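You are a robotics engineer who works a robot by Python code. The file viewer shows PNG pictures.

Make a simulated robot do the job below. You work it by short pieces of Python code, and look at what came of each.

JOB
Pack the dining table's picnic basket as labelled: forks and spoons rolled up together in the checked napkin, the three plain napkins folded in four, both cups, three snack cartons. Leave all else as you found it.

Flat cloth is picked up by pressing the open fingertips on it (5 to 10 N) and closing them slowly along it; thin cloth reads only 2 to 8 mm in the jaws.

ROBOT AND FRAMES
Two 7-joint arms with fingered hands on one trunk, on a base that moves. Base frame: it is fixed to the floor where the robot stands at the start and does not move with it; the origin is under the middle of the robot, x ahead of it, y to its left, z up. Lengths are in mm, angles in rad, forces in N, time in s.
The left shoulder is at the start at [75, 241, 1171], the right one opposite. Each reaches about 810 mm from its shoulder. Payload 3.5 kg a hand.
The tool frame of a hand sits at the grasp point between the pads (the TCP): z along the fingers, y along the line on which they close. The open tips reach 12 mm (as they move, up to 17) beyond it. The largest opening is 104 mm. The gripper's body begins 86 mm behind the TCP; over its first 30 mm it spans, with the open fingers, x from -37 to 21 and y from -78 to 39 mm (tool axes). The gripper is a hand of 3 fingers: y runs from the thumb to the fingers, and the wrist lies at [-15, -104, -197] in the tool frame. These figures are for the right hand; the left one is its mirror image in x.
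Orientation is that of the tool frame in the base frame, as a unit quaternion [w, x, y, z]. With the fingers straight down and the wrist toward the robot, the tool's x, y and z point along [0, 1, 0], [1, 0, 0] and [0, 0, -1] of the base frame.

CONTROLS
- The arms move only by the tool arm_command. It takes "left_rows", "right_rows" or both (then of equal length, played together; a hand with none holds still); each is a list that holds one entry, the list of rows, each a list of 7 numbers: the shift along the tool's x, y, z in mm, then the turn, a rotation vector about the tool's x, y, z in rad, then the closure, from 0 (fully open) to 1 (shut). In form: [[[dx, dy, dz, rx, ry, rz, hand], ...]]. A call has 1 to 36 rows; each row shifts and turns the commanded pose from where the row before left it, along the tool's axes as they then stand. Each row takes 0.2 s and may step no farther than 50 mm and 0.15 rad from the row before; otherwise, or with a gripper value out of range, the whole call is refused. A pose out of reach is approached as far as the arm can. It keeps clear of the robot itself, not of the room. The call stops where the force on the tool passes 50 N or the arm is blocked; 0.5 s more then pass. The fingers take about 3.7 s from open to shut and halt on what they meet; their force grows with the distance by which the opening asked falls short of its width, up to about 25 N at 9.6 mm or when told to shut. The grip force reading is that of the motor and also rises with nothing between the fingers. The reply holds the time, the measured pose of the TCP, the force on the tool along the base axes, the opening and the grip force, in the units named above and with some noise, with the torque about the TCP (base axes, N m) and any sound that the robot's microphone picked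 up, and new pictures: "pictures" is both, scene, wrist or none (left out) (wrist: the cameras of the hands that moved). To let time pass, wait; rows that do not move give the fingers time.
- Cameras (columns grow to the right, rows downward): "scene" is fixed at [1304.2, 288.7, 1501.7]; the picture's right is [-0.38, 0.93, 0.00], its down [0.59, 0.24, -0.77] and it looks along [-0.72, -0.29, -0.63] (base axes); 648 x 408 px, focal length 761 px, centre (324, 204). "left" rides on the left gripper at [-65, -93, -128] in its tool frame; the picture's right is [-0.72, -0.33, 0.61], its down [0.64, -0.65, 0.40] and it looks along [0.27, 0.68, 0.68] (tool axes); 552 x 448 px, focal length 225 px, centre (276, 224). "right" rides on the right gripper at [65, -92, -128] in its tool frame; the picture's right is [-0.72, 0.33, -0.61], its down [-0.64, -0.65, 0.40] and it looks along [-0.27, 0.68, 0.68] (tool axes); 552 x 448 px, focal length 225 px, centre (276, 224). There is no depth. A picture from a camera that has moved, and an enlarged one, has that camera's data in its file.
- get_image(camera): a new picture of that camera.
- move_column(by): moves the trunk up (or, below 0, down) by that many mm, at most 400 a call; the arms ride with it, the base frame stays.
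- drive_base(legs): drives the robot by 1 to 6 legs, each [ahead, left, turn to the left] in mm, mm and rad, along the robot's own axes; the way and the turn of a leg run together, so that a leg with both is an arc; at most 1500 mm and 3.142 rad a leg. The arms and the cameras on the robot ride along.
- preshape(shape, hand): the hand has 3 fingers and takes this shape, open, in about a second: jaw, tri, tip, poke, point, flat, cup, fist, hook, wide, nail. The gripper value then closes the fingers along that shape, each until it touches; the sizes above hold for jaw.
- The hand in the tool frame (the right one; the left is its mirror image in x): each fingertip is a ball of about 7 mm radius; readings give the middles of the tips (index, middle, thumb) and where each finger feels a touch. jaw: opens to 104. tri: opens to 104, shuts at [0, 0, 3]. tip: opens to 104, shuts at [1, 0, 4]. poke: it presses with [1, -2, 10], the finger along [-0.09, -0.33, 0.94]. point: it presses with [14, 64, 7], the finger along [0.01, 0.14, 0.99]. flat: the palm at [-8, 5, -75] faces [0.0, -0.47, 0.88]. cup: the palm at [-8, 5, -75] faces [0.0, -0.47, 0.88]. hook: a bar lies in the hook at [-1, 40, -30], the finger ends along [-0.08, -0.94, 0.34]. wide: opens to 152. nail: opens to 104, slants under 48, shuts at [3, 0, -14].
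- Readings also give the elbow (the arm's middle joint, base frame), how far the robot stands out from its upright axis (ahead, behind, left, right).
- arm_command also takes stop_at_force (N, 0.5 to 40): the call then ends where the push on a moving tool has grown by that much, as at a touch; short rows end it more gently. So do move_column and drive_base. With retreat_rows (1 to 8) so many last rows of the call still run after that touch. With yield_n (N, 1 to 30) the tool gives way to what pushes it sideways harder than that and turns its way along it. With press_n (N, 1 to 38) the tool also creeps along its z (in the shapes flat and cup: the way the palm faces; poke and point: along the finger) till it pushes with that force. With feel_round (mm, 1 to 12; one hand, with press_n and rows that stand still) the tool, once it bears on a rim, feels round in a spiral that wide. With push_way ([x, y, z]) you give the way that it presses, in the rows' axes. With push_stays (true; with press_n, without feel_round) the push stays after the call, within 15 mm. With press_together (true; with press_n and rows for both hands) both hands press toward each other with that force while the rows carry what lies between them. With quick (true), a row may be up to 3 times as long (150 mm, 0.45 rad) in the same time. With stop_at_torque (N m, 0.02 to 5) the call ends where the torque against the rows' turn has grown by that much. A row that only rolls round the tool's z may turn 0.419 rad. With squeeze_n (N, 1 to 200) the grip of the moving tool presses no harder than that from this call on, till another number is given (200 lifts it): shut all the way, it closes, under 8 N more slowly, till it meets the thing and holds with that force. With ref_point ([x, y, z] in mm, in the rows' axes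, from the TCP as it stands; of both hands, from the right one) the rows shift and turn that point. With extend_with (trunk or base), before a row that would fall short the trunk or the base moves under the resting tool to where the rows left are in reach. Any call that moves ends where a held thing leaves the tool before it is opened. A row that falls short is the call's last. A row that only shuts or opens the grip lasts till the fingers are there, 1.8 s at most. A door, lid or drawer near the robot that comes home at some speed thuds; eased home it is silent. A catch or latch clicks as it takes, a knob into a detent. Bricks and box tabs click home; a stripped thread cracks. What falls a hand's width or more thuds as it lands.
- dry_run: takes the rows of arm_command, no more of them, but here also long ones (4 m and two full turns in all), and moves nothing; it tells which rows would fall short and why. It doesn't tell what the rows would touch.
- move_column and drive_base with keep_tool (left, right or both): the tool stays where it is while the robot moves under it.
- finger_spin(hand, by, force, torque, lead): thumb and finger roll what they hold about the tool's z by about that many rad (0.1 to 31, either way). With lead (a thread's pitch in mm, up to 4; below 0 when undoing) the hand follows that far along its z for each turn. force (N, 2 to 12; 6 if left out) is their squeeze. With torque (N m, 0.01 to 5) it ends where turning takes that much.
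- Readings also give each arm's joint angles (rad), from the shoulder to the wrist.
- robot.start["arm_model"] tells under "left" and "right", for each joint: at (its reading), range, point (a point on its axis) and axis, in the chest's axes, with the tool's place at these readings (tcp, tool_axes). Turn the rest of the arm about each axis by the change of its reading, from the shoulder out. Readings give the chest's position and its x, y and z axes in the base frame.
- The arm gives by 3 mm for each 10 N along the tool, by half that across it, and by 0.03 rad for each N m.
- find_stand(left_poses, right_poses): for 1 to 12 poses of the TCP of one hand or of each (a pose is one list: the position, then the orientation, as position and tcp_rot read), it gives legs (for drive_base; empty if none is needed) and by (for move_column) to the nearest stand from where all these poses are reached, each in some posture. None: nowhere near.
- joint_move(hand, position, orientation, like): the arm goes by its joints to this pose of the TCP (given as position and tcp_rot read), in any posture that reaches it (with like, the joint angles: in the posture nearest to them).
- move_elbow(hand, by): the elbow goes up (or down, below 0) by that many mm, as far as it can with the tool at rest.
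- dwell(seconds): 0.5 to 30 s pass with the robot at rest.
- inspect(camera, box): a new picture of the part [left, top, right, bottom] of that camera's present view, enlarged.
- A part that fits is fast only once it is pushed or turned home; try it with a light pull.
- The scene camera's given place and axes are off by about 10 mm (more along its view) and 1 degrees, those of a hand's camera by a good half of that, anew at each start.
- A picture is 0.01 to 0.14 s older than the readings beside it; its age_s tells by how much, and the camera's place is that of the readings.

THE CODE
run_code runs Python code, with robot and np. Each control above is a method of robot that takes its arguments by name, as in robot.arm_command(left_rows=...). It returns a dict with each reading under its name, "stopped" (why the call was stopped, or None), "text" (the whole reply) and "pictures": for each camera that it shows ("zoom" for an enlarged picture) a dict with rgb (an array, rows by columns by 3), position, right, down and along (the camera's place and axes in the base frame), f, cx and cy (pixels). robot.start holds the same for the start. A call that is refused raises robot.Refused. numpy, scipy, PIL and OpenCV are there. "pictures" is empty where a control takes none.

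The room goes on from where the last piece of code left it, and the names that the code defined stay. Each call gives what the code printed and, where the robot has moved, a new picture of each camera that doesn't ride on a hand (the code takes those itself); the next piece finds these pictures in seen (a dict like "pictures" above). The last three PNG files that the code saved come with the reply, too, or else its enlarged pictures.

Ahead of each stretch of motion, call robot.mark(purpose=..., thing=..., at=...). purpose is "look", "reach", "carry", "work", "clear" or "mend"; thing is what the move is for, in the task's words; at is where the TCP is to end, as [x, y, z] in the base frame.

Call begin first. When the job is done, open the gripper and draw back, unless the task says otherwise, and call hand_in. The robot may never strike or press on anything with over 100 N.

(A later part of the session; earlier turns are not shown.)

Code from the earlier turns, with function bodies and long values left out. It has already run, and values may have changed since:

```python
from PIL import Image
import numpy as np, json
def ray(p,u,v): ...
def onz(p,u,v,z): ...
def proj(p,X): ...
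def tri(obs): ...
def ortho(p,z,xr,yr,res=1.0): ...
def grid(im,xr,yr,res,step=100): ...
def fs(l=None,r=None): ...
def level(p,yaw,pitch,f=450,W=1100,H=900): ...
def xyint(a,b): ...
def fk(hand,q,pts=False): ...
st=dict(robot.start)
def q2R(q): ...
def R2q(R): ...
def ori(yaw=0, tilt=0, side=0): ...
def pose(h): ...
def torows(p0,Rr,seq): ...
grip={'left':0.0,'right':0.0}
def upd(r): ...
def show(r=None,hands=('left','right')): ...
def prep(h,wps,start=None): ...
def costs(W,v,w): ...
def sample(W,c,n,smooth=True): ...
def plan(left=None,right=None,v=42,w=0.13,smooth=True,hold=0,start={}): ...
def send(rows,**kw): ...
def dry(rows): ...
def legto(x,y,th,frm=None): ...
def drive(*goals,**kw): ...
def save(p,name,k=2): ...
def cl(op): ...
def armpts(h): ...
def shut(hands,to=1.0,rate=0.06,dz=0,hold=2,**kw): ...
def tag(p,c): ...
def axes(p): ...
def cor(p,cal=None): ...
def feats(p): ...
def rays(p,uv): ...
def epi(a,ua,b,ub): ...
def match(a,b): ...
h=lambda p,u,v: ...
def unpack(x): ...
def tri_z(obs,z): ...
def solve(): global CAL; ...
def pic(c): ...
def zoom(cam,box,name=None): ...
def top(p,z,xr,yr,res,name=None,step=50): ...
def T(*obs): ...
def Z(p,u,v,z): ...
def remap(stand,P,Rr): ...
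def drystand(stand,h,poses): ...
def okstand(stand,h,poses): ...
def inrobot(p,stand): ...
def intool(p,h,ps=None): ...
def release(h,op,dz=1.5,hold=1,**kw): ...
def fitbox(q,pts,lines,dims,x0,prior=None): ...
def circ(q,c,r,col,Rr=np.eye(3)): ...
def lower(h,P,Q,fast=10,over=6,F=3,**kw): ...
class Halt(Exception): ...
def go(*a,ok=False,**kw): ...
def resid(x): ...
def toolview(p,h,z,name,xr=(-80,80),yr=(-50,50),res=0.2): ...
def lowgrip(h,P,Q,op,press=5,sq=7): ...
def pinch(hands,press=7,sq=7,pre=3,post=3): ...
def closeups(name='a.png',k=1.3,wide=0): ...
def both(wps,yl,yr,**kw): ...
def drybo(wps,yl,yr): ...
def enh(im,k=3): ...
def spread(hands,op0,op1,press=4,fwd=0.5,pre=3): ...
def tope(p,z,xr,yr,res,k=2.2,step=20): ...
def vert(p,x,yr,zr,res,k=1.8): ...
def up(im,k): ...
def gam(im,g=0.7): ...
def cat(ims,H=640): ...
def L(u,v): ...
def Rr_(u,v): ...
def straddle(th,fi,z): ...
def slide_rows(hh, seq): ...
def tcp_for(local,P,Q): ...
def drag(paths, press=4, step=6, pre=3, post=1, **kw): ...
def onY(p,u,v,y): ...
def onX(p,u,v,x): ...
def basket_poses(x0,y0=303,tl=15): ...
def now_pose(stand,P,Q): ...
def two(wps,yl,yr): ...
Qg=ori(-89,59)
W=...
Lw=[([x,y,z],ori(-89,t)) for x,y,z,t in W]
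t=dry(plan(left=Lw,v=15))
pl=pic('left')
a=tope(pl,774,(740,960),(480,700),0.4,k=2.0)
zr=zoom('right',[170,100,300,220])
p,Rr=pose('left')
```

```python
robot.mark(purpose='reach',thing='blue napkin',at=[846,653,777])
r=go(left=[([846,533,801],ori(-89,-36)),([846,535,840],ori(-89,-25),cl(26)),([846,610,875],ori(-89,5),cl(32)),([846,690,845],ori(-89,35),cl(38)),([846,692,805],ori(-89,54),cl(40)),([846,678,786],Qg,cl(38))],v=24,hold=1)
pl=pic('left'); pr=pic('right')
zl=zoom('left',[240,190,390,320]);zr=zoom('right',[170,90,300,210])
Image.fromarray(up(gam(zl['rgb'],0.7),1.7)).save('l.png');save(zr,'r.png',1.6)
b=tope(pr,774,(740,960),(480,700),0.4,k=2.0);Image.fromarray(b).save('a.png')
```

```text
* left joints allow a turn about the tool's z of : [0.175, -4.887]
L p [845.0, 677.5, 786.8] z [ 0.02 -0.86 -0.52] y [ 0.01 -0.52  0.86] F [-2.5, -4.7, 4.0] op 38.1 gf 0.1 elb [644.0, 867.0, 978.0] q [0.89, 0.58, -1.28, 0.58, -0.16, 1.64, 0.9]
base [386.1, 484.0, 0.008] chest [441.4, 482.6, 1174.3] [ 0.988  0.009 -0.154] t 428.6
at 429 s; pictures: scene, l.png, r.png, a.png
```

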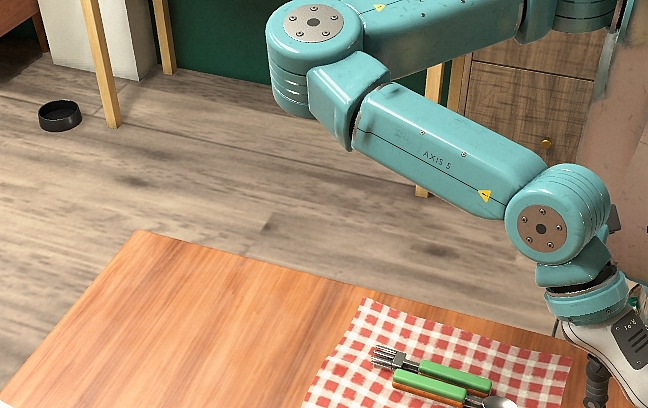

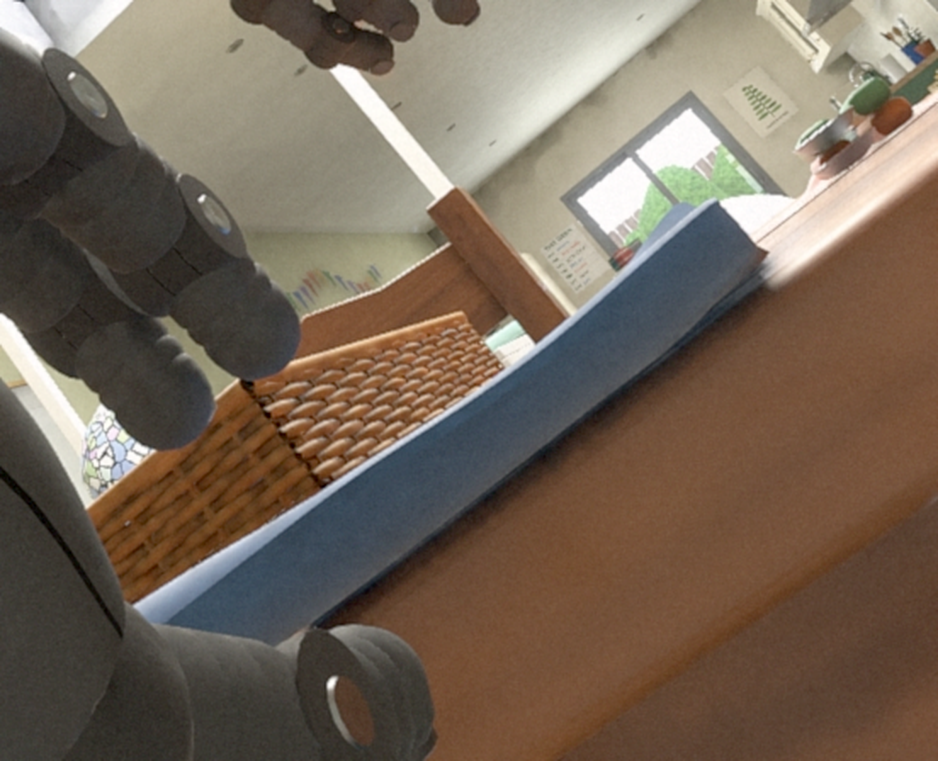

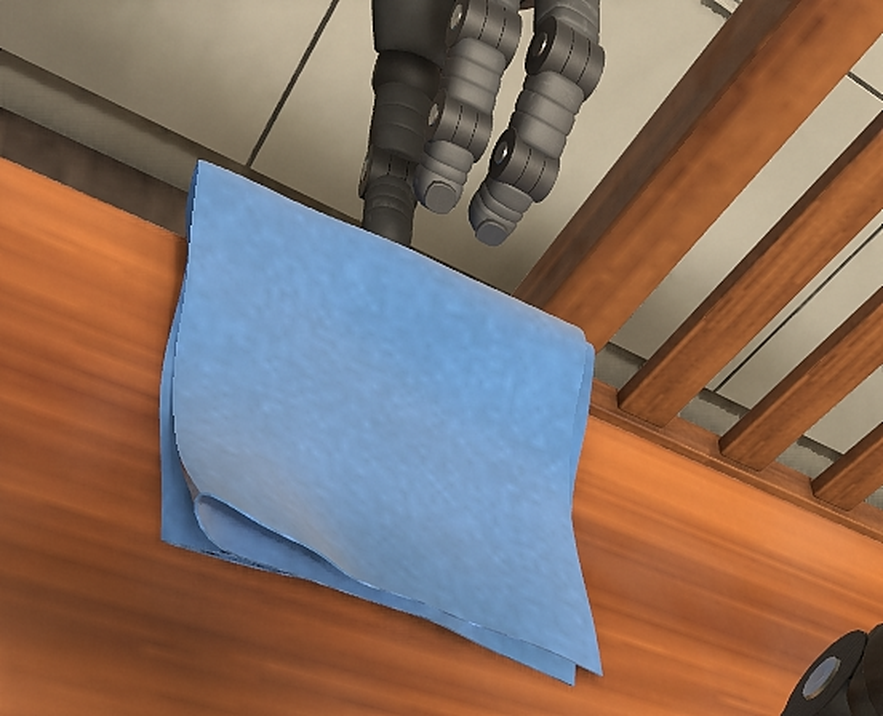

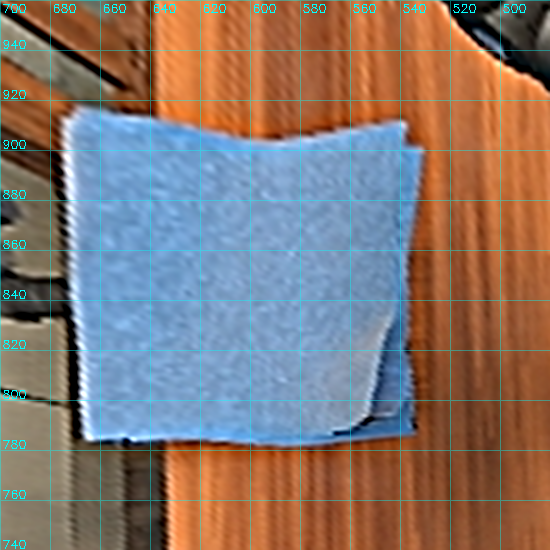

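```python
c=T((zl,714/1.7,201/1.7),(zr,199/1.6,160/1.6));print('top near',c)
m=onY(zl,320/1.7,492/1.7,660);print(m,Z(zr,400/1.6,244/1.6,m[2]))
r=go(left=[([846,662,783],Qg,cl(28)),([846,652,779],Qg,cl(22))],v=9,hold=1)
zl1=zoom('left',[240,190,390,320])
Image.fromarray(up(gam(zl1['rgb'],0.7),1.5)).save('a.png')
```

```text
top near (array([781.1, 653.8, 783.1]), [0.8, 0.8])
[844.4 660.  785.3] [839.8 657.8 785.3]
 * left joints allow a turn about the tool's z of : [0.175, -4.887]
L p [846.8, 652.8, 778.4] z [ 0.01 -0.85 -0.52] y [ 0.01 -0.52  0.85] F [-2.2, -5.3, 3.8] op 23.1 gf 0.2 elb [645.0, 857.0, 973.0] q [0.88, 0.54, -1.28, 0.6, -0.17, 1.59, 0.89]
base [386.2, 484.0, 0.008] chest [441.5, 482.5, 1174.3] [ 0.988  0.009 -0.154] t 430.3
at 430 s; pictures: scene, a.png
```

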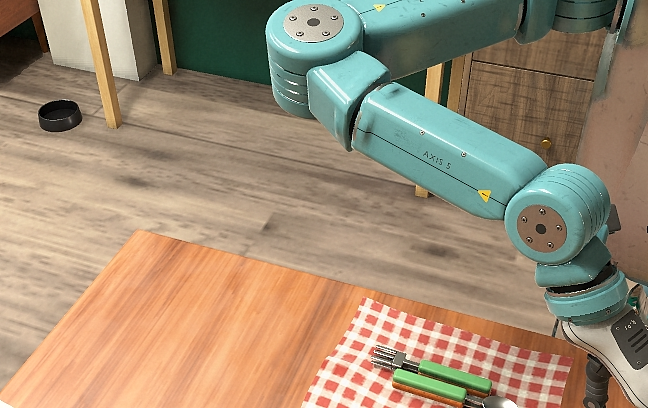

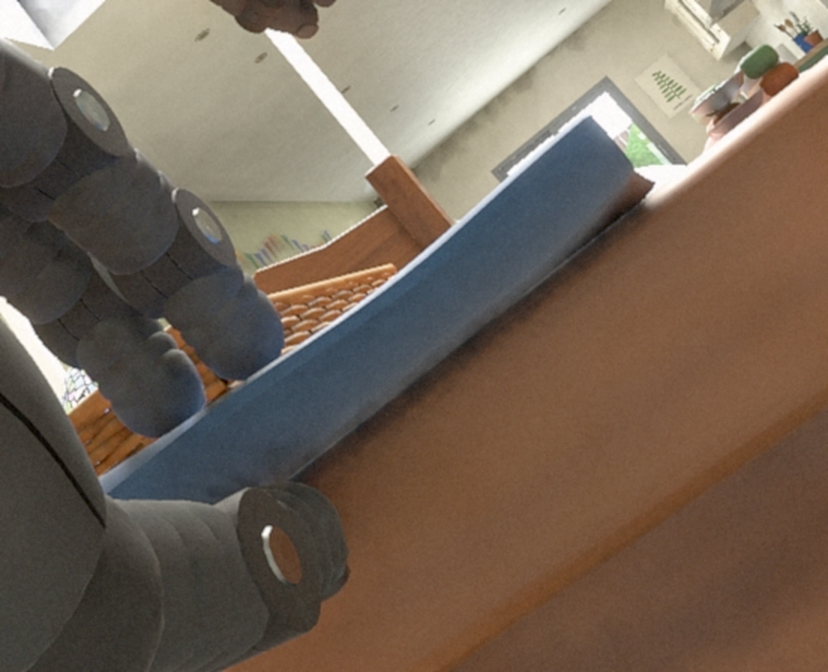

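```python
p,Rr=pose('left');d=Rr.T@np.array([0,-2.5,3.])
r=send({'left':[[*map(float,d),0,0,0,grip['left']],[0,0,0,0,0,0,1.0],[0,0,0,0,0,0,1.0]]},squeeze_n=12);show(r,['left']);print(st['left_fingertips'])
robot.mark(purpose='carry',thing='blue napkin',at=[1092,302,797])
r=go(left=[([846,655,815],ori(-89,48)),([846,648,855],ori(-89,35))],v=14,hold=1,squeeze_n=12)
pl=pic('left'); pr=pic('right')
save(pl,'l.png',2); zr=zoom('right',[160,40,320,200]);save(zr,'r.png',1.6)
near=[(np.array(P,float),ori(1.5,t)) for P,t in [([1000,301,1000],0),([1003,301,915],-8),([1025,301,872],-15),([1065,302,825],-22),([1095,302,796],-25),([1112,302,815],-22),([1100,302,900],-5)]]
for stand in [(386,484,-0.5),(410,400,-0.5),(425,300,-0.3),(420,200,-0.1),(420,100,0),(400,100,0),(430,200,-0.3)]:
    pre=[(np.array([stand[0]+500*np.cos(stand[2])-140*np.sin(stand[2]),stand[1]+500*np.sin(stand[2])+140*np.cos(stand[2]),1000]),ori(-20+np.degrees(stand[2]),20))]
    print(stand,drystand(stand,'left',pre+near))
```

```text
* left_mean force : [-2.02, -4.37, 3.72]
 * left_touch : [None, None, [-0.5, -8.1, 11.2]]
 * right_mean force : [0.17, -0.4, -0.78]
 * left joints allow a turn about the tool's z of : [0.175, -4.887]
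L p [847.0, 650.0, 781.8] z [ 0.02 -0.85 -0.52] y [ 0.01 -0.52  0.85] F [-2.1, -4.1, 3.5] op 0.0 gf 5.0 elb [643.0, 861.0, 974.0] q [0.88, 0.56, -1.28, 0.64, -0.17, 1.56, 0.9]
base [386.2, 484.0, 0.008] chest [441.4, 482.6, 1174.3] [ 0.988  0.009 -0.154] t 432.3
[[-6.8, 3.5, 4.8], [11.3, 4.7, 4.7], [0.4, -10.9, 5.0]]
 * left joints allow a turn about the tool's z of : [6.283, -4.538]
L p [845.3, 648.2, 854.5] z [ 0.01 -0.58 -0.82] y [ 0.02 -0.82  0.58] F [-0.8, -3.0, 2.1] op 0.0 gf 11.5 elb [624.0, 955.0, 1068.0] q [1.15, 0.96, -1.46, 1.46, -0.42, 0.95, 1.32]
base [386.2, 484.0, 0.008] chest [441.1, 482.5, 1175.3] [ 0.988  0.009 -0.153] t 434.4
(386, 484, -0.5) left hand would fall short: row 5, 6, 7, 8 (row 5: the arm is stretched; short by 17.0 mm and 0.035 rad; another posture of the arm reaches the last pose; with extend_wit
(410, 400, -0.5) every row is in reach
(425, 300, -0.3) every row is in reach
(420, 200, -0.1) left hand would fall short: row 6, 7 (row 6: the arm is stretched; short by 13.0 mm and 0.017 rad; another posture of the arm reaches the last pose; with extend_with the 
(420, 100, 0) left hand would fall short: row 6, 7 (row 6: the arm is stretched; short by 24.0 mm and 0.035 rad; another posture of the arm reaches the last pose; with extend_with the 
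(400, 100, 0) left hand would fall short: row 6, 7 (row 6: the arm is stretched; short by 40.0 mm and 0.052 rad; another posture of the arm reaches the last pose; with extend_with the 
(430, 200, -0.3) every row is in reach
at 434 s; pictures: scene, l.png, r.png
```

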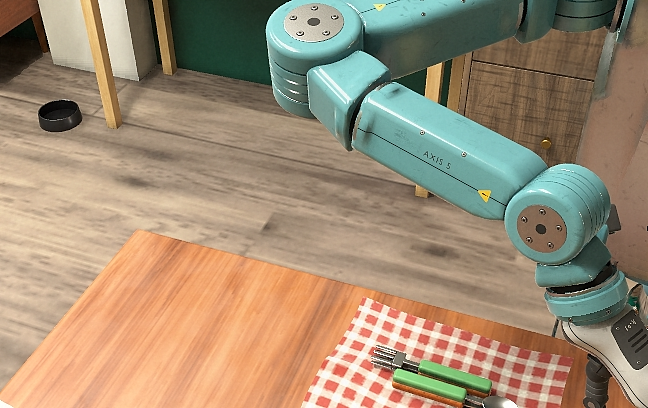

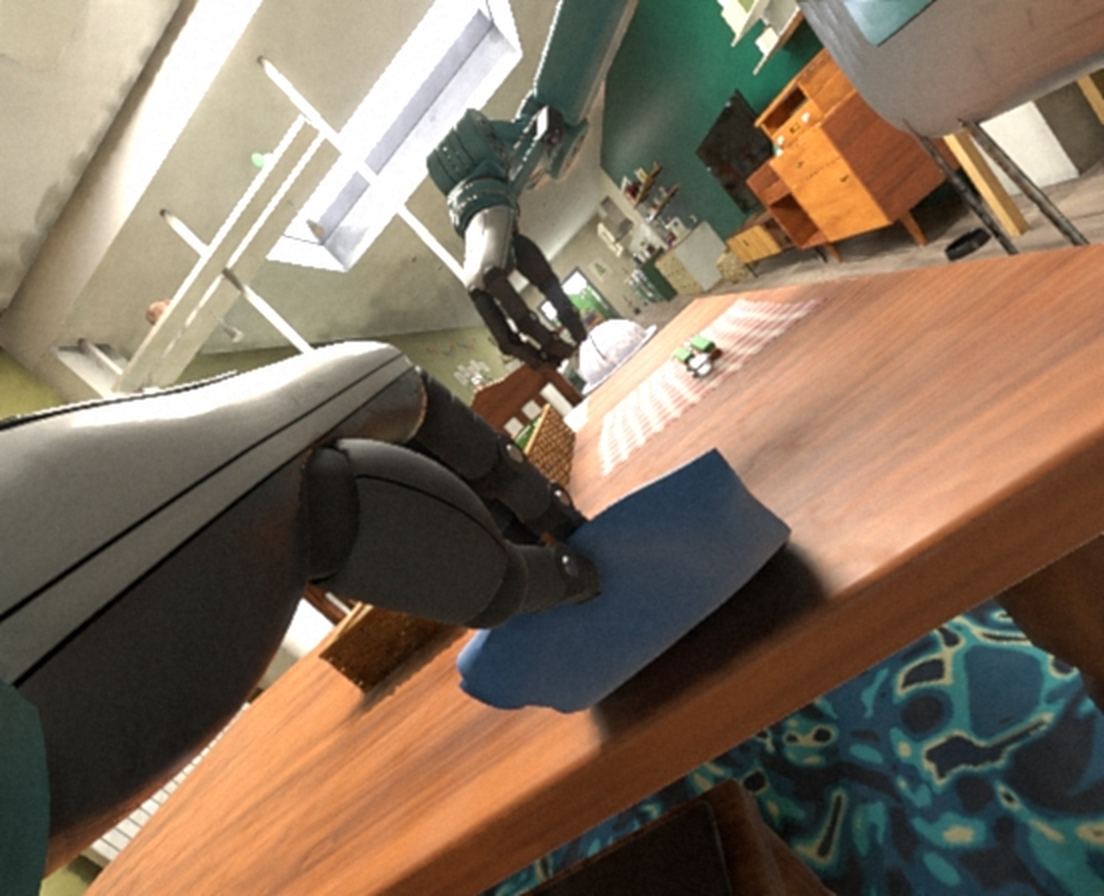

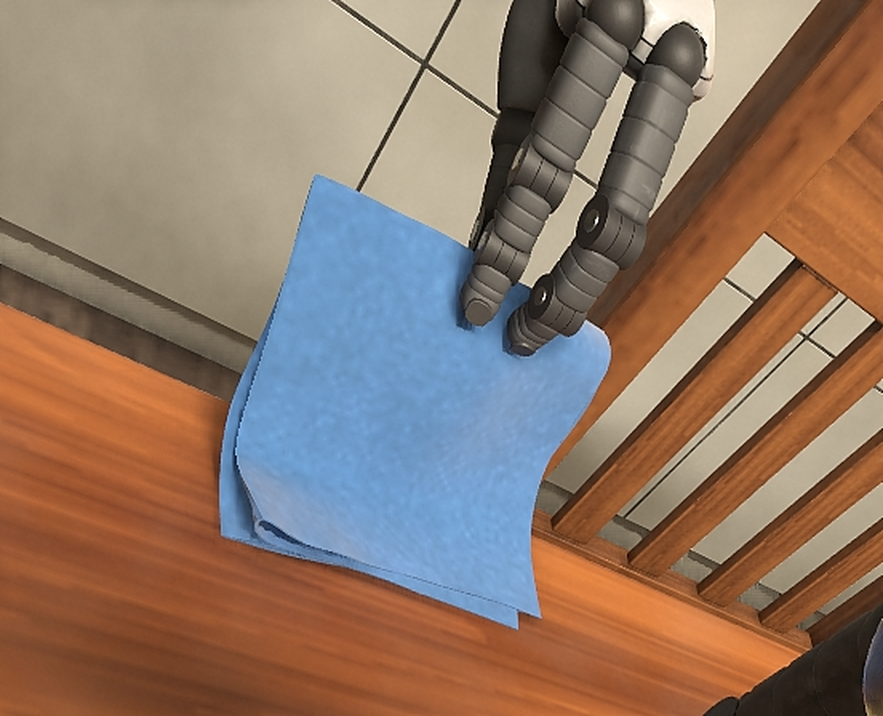

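```python
Lw=[([850,640,925],ori(-72,28)),([875,635,985],ori(-35,22)),([900,635,1000],ori(5,12))]
r=go(left=Lw,v=30,w=0.11,squeeze_n=12)
r=drive((425,250,-0.3))
W=[([1002,301,990],ori(1.5,0))]
print(dry(plan(left=W+near[1:])))
r=go(left=W,v=24,hold=2,squeeze_n=12)
pl=pic('left'); pr=pic('right')
save(pl,'l.png',2); save(pr,'r.png',2)
```

```text
* left joints allow a turn about the tool's z of : [0.873, -1.571]
L p [899.9, 634.7, 1000.6] z [ 0.21  0.02 -0.98] y [0.97 0.08 0.21] F [1.8, -1.6, -1.1] op 0.0 gf 12.3 elb [689.0, 886.0, 1282.0] q [2.23, 0.64, -2.14, 2.23, 0.83, -1.25, 1.87]
base [386.1, 484.0, 0.008] chest [441.2, 482.7, 1175.1] [ 0.988  0.009 -0.154] t 438.8
L p [962.0, 238.4, 1000.6] z [ 0.21 -0.05 -0.98] y [ 0.95 -0.21  0.21] F [1.4, -2.4, -1.1] op 0.0 gf 11.4 elb [836.0, 542.0, 1282.0] q [2.23, 0.64, -2.14, 2.22, 0.83, -1.25, 1.87]
R p [808.8, 19.2, 904.6] z [-0. -0. -1.] y [ 0.74  0.67 -0.  ] F [0.4, -0.5, -0.3] op 23.8 gf 0.1 elb [563.0, -274.0, 1136.0] q [1.56, 0.9, -1.64, 2.15, 1.2, -0.84, 0.31]
base [423.3, 246.5, -0.29] chest [478.4, 230.1, 1175.1] [ 0.946 -0.286 -0.153] t 440.9
every row is in reach
 * left_mean force : [0.64, -1.07, -0.14]
 * right_mean force : [0.13, -0.21, -0.56]
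 * left joints allow a turn about the tool's z of : [3.665, -2.269]
L p [1002.2, 301.3, 989.7] z [ 0.01  0.   -1.  ] y [1.   0.03 0.01] F [0.5, -1.0, -0.2] op 0.0 gf 12.1 elb [828.0, 570.0, 1276.0] q [2.24, 0.74, -2.16, 2.02, 1.13, -1.21, 1.69]
base [423.4, 246.0, -0.291] chest [478.7, 230.2, 1174.8] [ 0.946 -0.286 -0.154] t 443.3
at 443 s; pictures: scene, l.png, r.png
```

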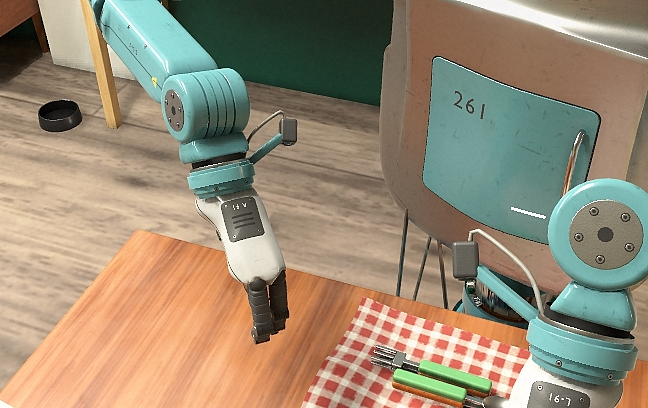

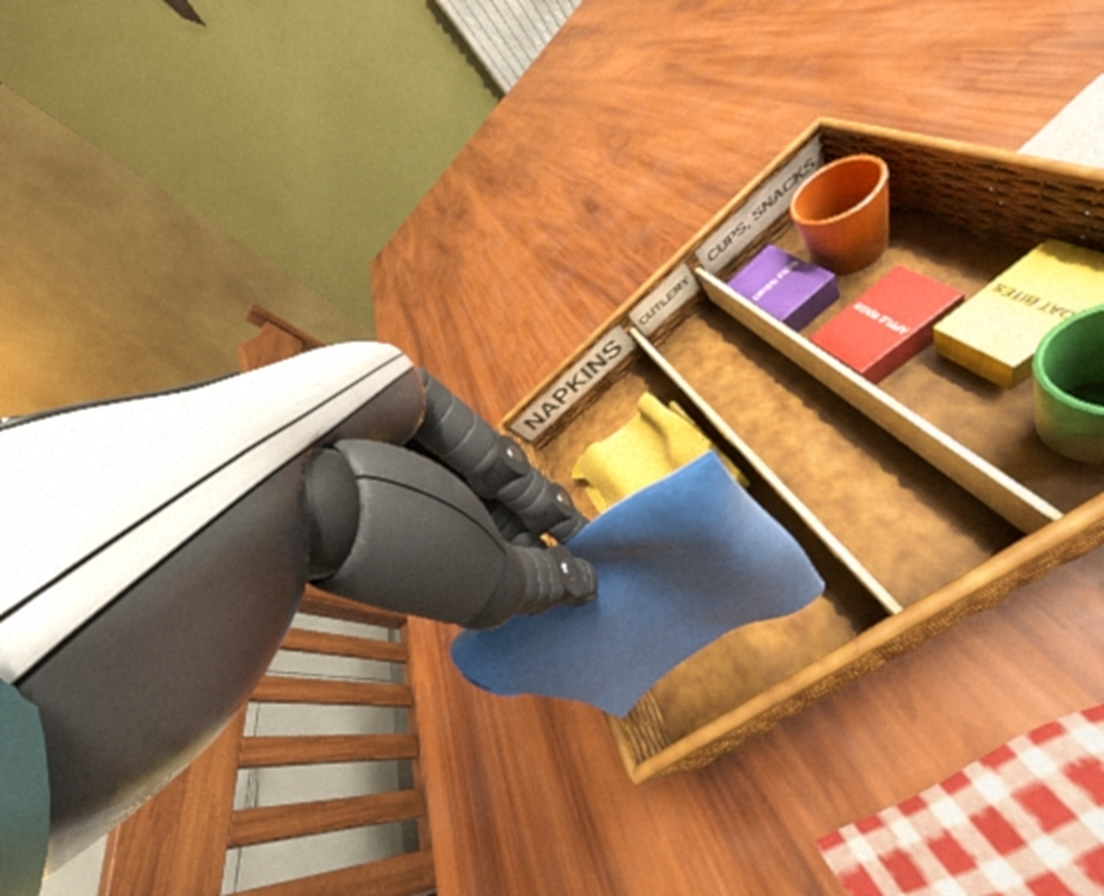

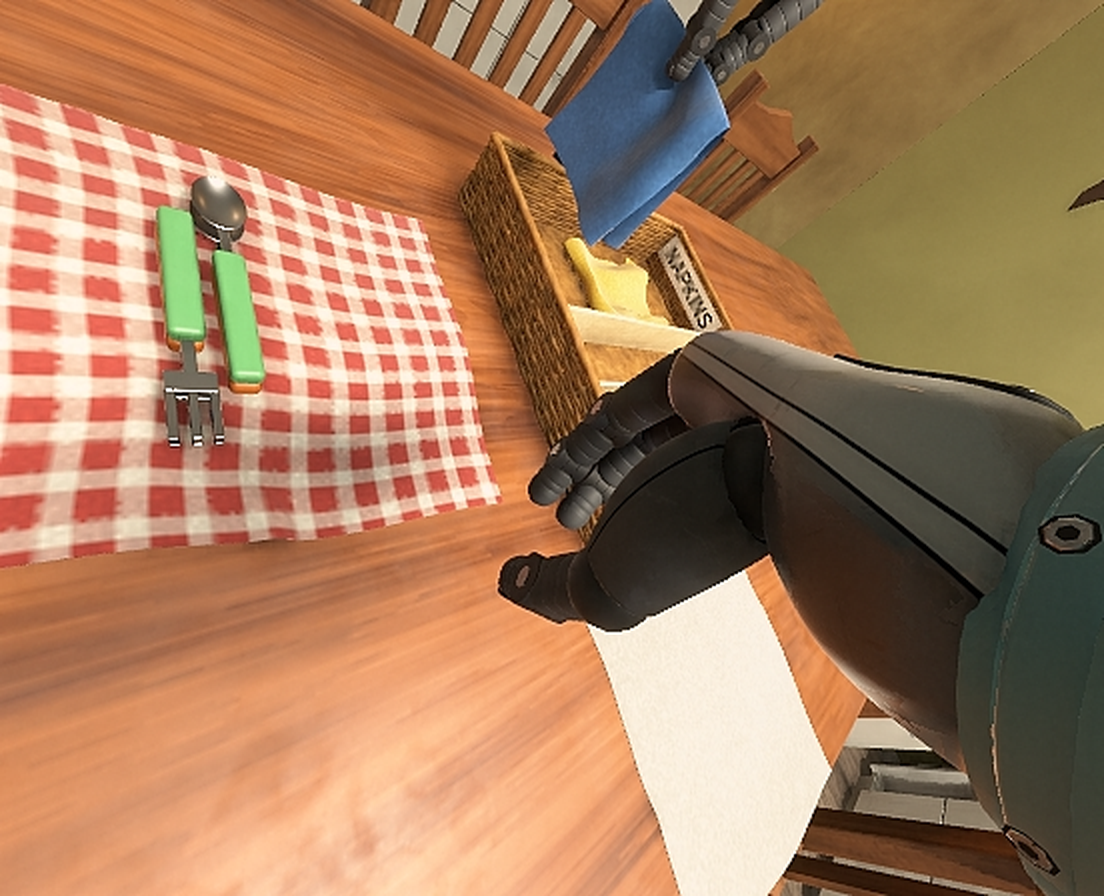

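```python
print('right corner',T((pl,824/2,590/2),(pr,589/2,246/2)))
print('left corner',T((pl,620/2,718/2),(pr,546/2,130/2)))
print('top right',T((pl,714/2,451/2),(pr,730/2,130/2)))
print('rim near',Z(pl,640/2,772/2,842),Z(pl,900/2,622/2,842),'div',Z(pl,900/2,610/2,819),Z(pl,632/2,330/2,819))
```

```text
right corner (array([977.7, 240.3, 872.2]), [1.4, 1.4])
left corner (array([973.6, 360.2, 880.3]), [2.0, 2.0])
top right (array([996. , 235.1, 991.9]), [1.1, 1.1])
rim near [953.3 382.9 842. ] [956.6 224.9 842. ] div [964.6 220.4 819. ] [1275.9  228.   819. ]
at 443 s; pictures: none, as the robot has not moved
```

```python
W=[([1005,302,940],0),([1010,302,902],-8),([1032,302,868],-16),([1068,302,826],-22),([1092,303,798],-25)]
r=go(left=[(P,ori(1.5,t)) for P,t in W],v=13,hold=1,squeeze_n=12)
pl=pic('left');save(pl,'l.png',2)
Image.fromarray(tope(pl,782,(940,1240),(200,420),0.4,k=1.8)).save('a.png')
```

```text
* left joints allow a turn about the tool's z of : [0.698, -0.524]
L p [1091.1, 303.7, 798.4] z [-0.42 -0.01 -0.91] y [ 0.9   0.02 -0.42] F [-0.2, 1.1, 3.4] op 0.0 gf 12.1 elb [866.0, 465.0, 1128.0] q [1.61, 0.41, -1.98, 0.85, 1.64, -1.0, 0.81]
base [423.4, 246.0, -0.291] chest [478.1, 230.3, 1176.1] [ 0.946 -0.286 -0.152] t 451.6
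at 452 s; pictures: scene, l.png, a.png
```

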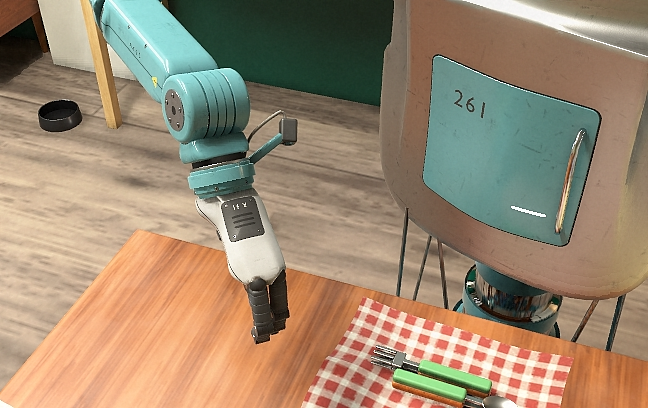

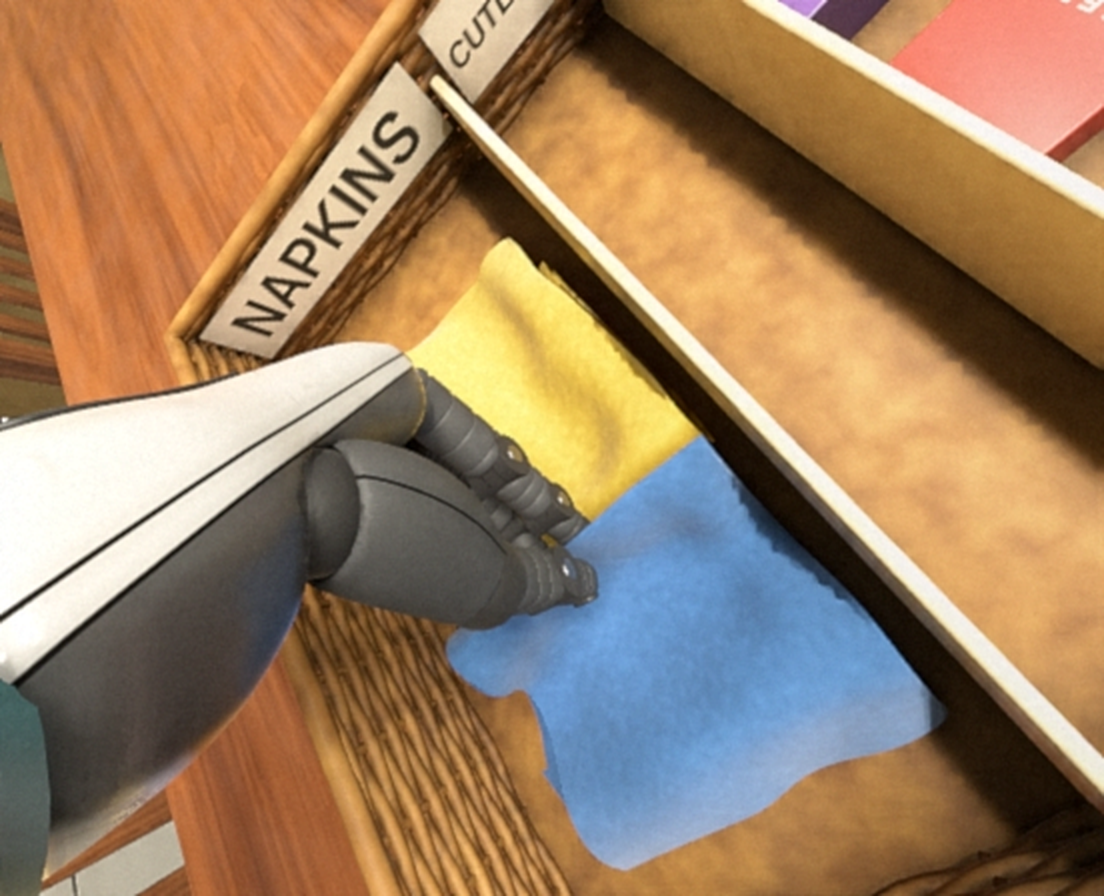

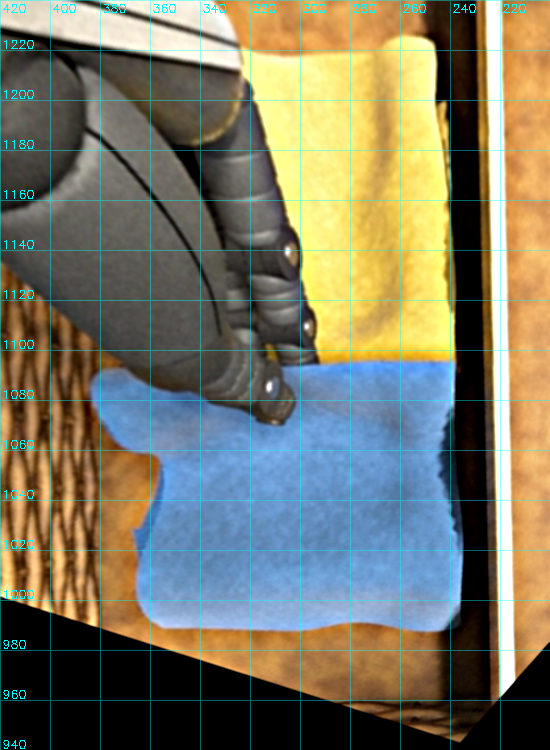

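```python
robot.mark(purpose='mend',thing='blue napkin',at=[1115,302,806])
W=[([1085,303,825],-22),([1050,302,885],-15),([1015,302,935],-10)]
r=go(left=[(P,ori(1.5,t)) for P,t in W],v=16,hold=2,squeeze_n=12)
pl=pic('left');save(pl,'l.png',2)
zr=zoom('right',[230,10,380,200]);save(zr,'r.png',1.6)
```

```text
* left_mean force : [0.44, 0.03, 0.1]
 * right_mean force : [0.1, -0.66, -0.57]
 * left joints allow a turn about the tool's z of : [2.443, -1.92]
L p [1015.6, 301.9, 934.5] z [-0.18 -0.   -0.98] y [ 0.98  0.03 -0.18] F [0.6, 0.0, 0.0] op 0.0 gf 11.5 elb [844.0, 558.1, 1239.0] q [2.05, 0.72, -2.1, 1.8, 1.26, -1.14, 1.5]
base [423.4, 246.0, -0.291] chest [478.0, 230.3, 1176.9] [ 0.946 -0.286 -0.152] t 454.7
at 455 s; pictures: scene, l.png, r.png
```

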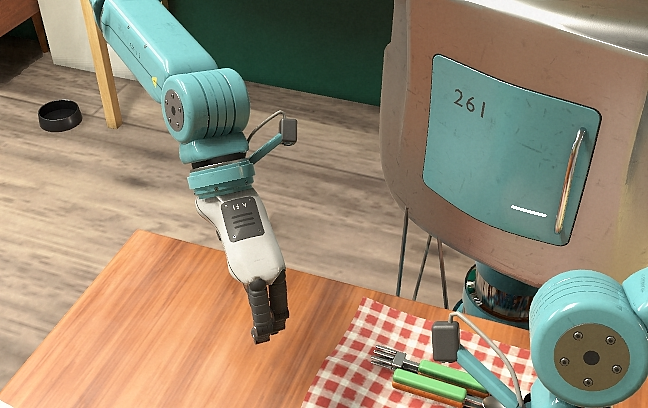

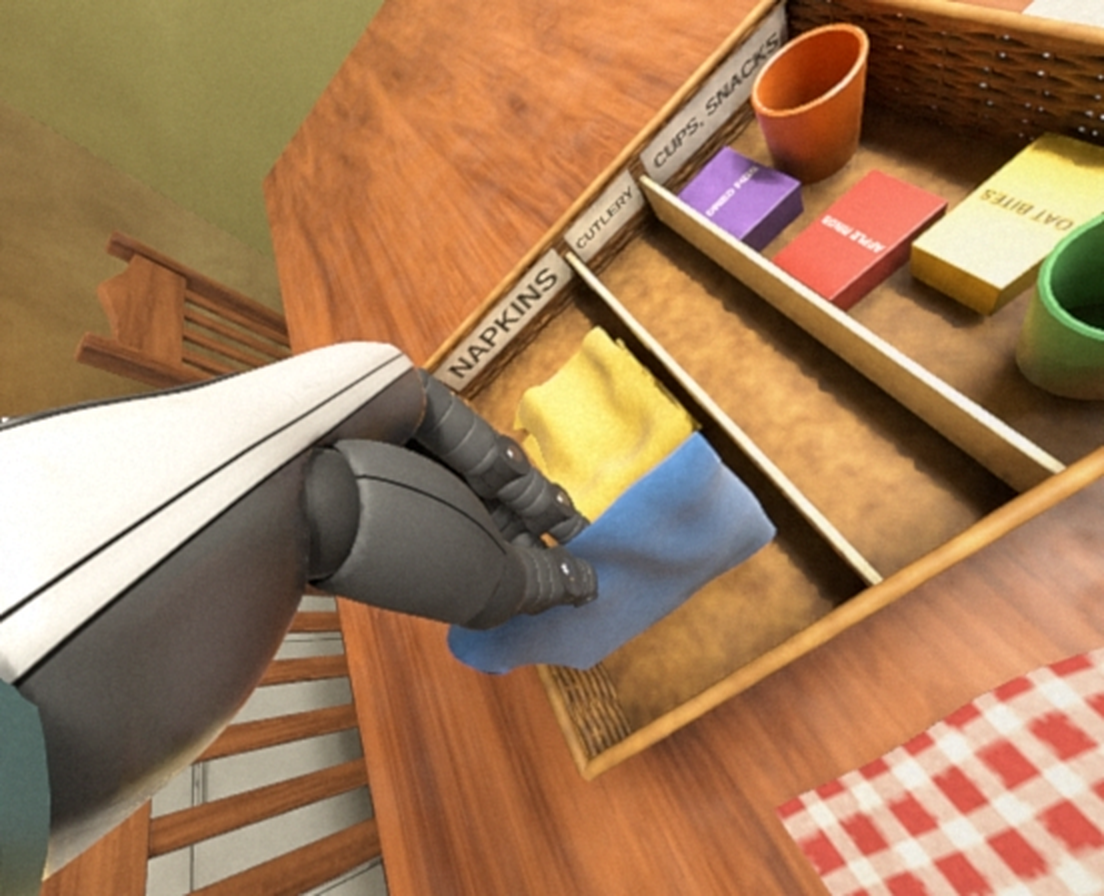

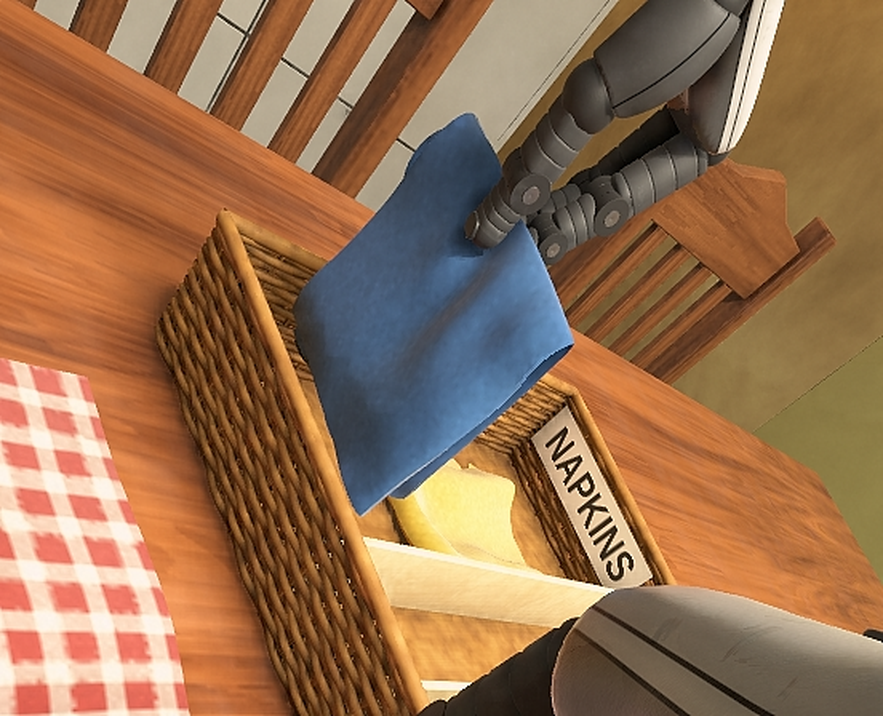

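```python
W=[([1005,302,972],-8),([935,302,975],-5),([925,302,940],-8),([975,302,925],-18),([1030,302,893],-25)]
r=go(left=[(P,ori(1.5,t)) for P,t in W],v=20,hold=0,squeeze_n=12)
pl=pic('left');save(pl,'l.png',2)
zr=zoom('right',[220,10,380,200]);save(zr,'r.png',1.6)
```

```text
* left joints allow a turn about the tool's z of : [1.571, -1.222]
L p [1030.0, 302.4, 892.5] z [-0.42 -0.01 -0.91] y [ 0.91  0.02 -0.42] F [-0.7, 1.0, 1.2] op 0.0 gf 12.3 elb [859.0, 528.0, 1208.0] q [1.92, 0.62, -2.08, 1.44, 1.59, -1.11, 1.14]
base [423.4, 246.0, -0.291] chest [478.4, 230.3, 1175.7] [ 0.946 -0.286 -0.153] t 458.8
at 459 s; pictures: scene, l.png, r.png
```

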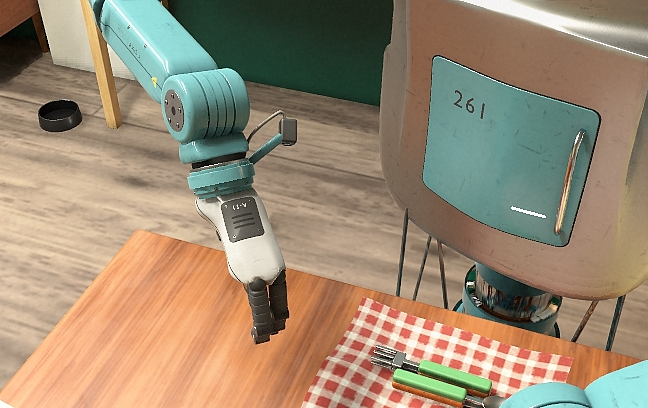

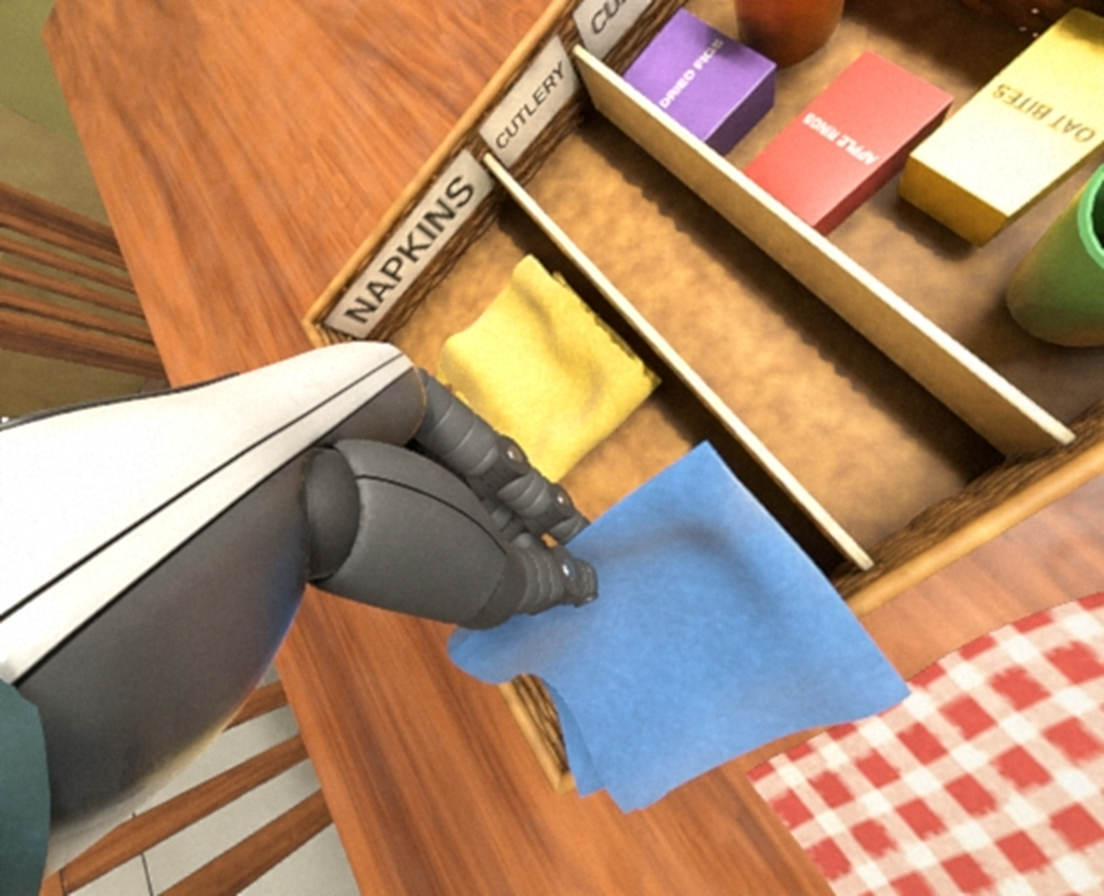

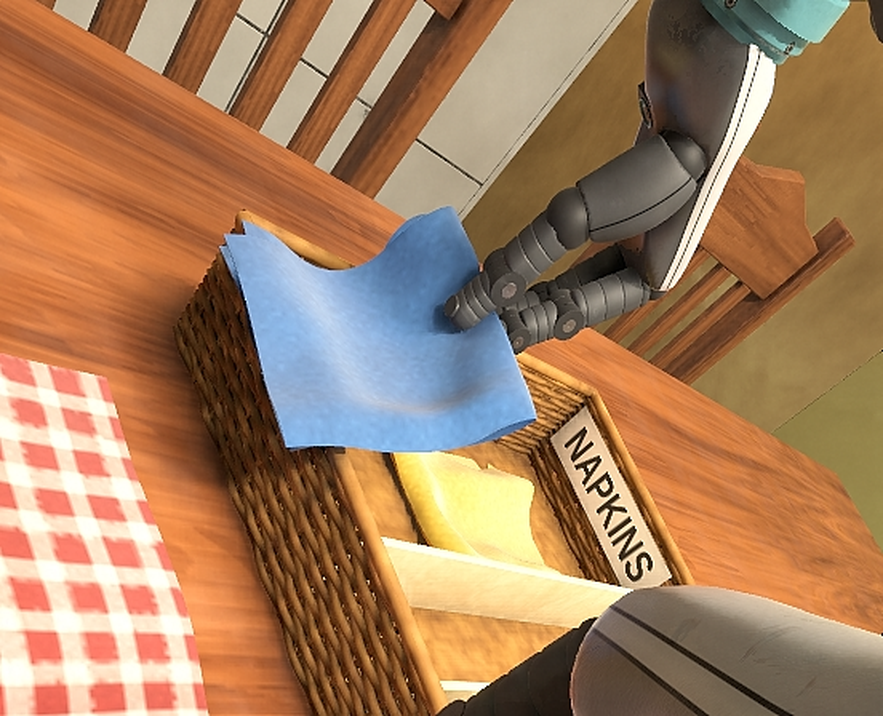

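```python
W=[([1055,303,848],-27),([1080,303,815],-27),([1100,303,805],-27)]
r=go(left=[(P,ori(1.5,t)) for P,t in W],v=11,hold=1,squeeze_n=12)
pl=pic('left');save(pl,'l.png',2)
Image.fromarray(tope(pl,782,(940,1240),(200,420),0.4,k=1.8)).save('a.png')
```

```text
* left joints allow a turn about the tool's z of : [0.524, -0.349]
L p [1100.1, 303.1, 804.9] z [-0.45 -0.02 -0.89] y [ 0.89  0.02 -0.46] F [-0.8, 1.1, 1.5] op 0.0 gf 11.3 elb [866.0, 447.0, 1122.0] q [1.59, 0.35, -1.95, 0.69, 1.71, -1.06, 0.69]
base [423.4, 246.0, -0.291] chest [478.5, 230.2, 1175.7] [ 0.946 -0.286 -0.153] t 461.8
at 462 s; pictures: scene, l.png, a.png
```

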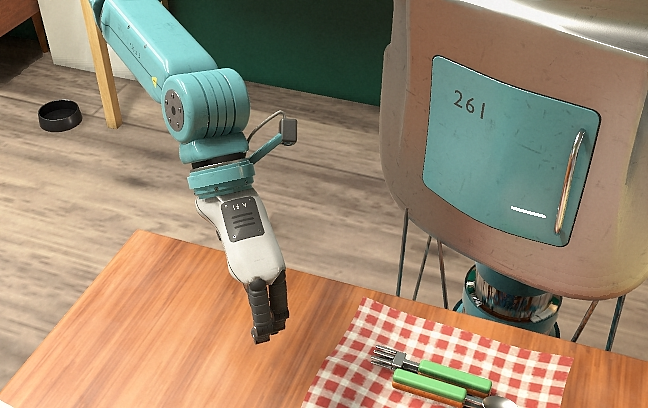

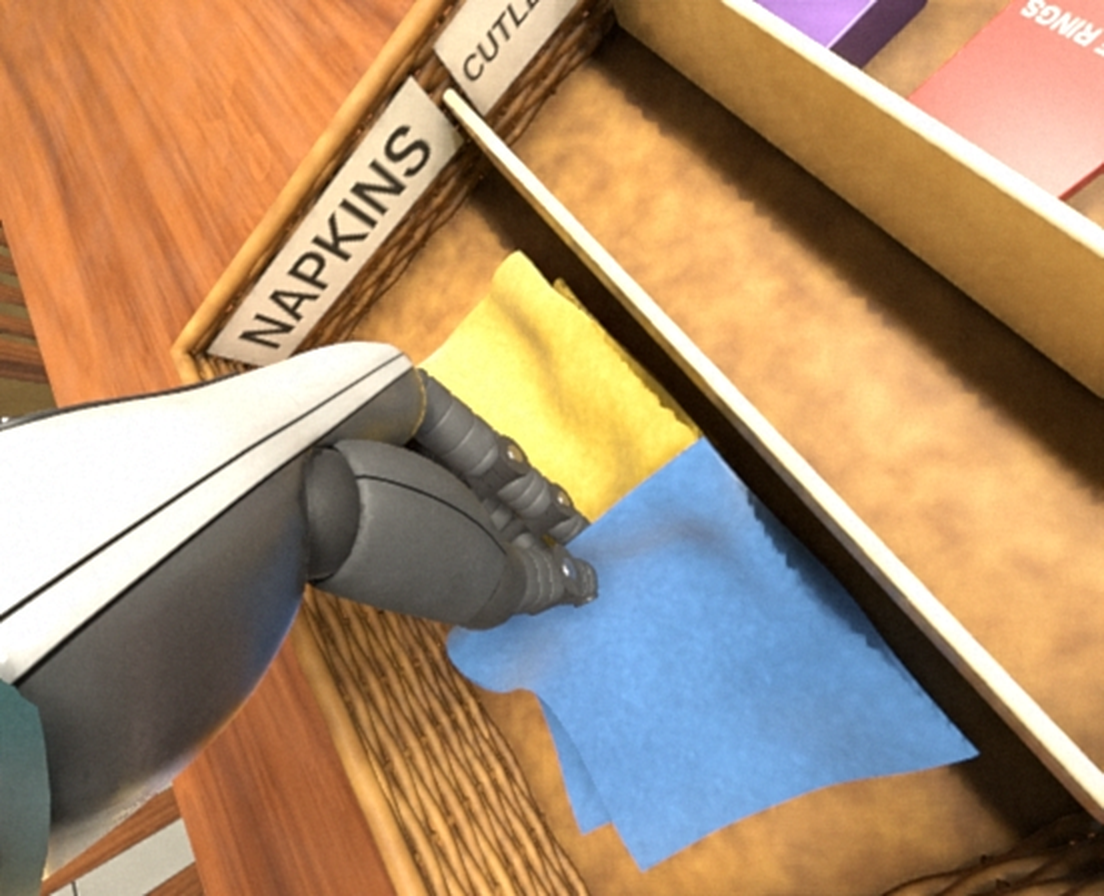

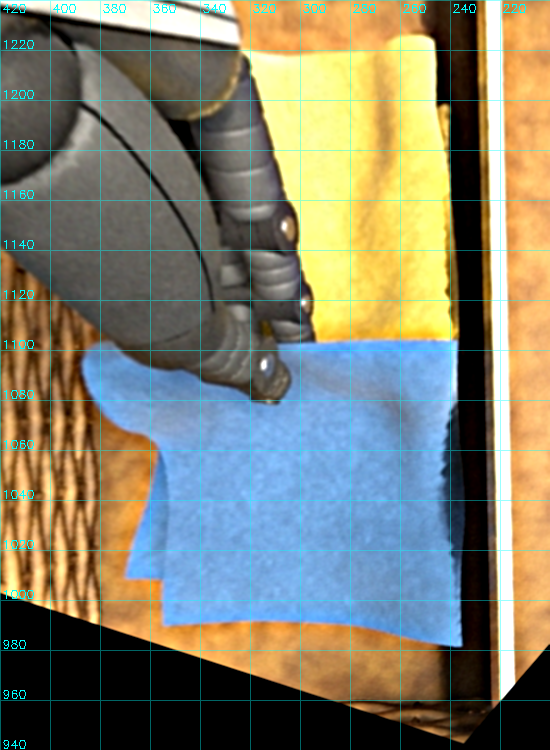

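```python
robot.mark(purpose='clear',thing='blue napkin',at=[1060,320,950])
r=release('left',22,dz=3,hold=1)
r=go(left=[([1112,303,825],ori(1.5,-24),cl(24)),([1095,310,890],ori(1.5,-12),cl(28)),([1060,330,945],ori(-5,-3),cl(28))],v=24,hold=1)
pl=pic('left');save(pl,'l.png',2)
Image.fromarray(tope(pl,782,(940,1290),(200,420),0.4,k=1.8)).save('a.png')
zl=zoom('left',[270,170,470,400]);Image.fromarray(up(enh(gam(zl['rgb'],1.3),1.8),1.9)).save('r.png')
```

```text
* left joints allow a turn about the tool's z of : [0.524, -0.349]
L p [1100.0, 303.1, 807.8] z [-0.45 -0.02 -0.89] y [ 0.89  0.02 -0.46] F [-1.0, 0.7, 1.2] op 22.4 gf 0.1 elb [866.0, 448.0, 1124.0] q [1.6, 0.36, -1.95, 0.71, 1.71, -1.06, 0.7]
base [423.4, 246.0, -0.291] chest [478.5, 230.2, 1175.7] [ 0.946 -0.286 -0.153] t 462.7
 * left joints allow a turn about the tool's z of : [2.094, -2.094]
L p [1060.2, 329.2, 944.3] z [-0.05  0.   -1.  ] y [ 1.   -0.08 -0.05] F [1.0, -0.9, 0.1] op 27.5 gf 0.0 elb [835.0, 582.0, 1234.0] q [2.06, 0.8, -2.13, 1.76, 1.14, -1.02, 1.35]
base [423.4, 246.0, -0.291] chest [478.7, 230.1, 1176.1] [ 0.946 -0.286 -0.153] t 465.1
at 465 s; pictures: scene, l.png, a.png, r.png
```

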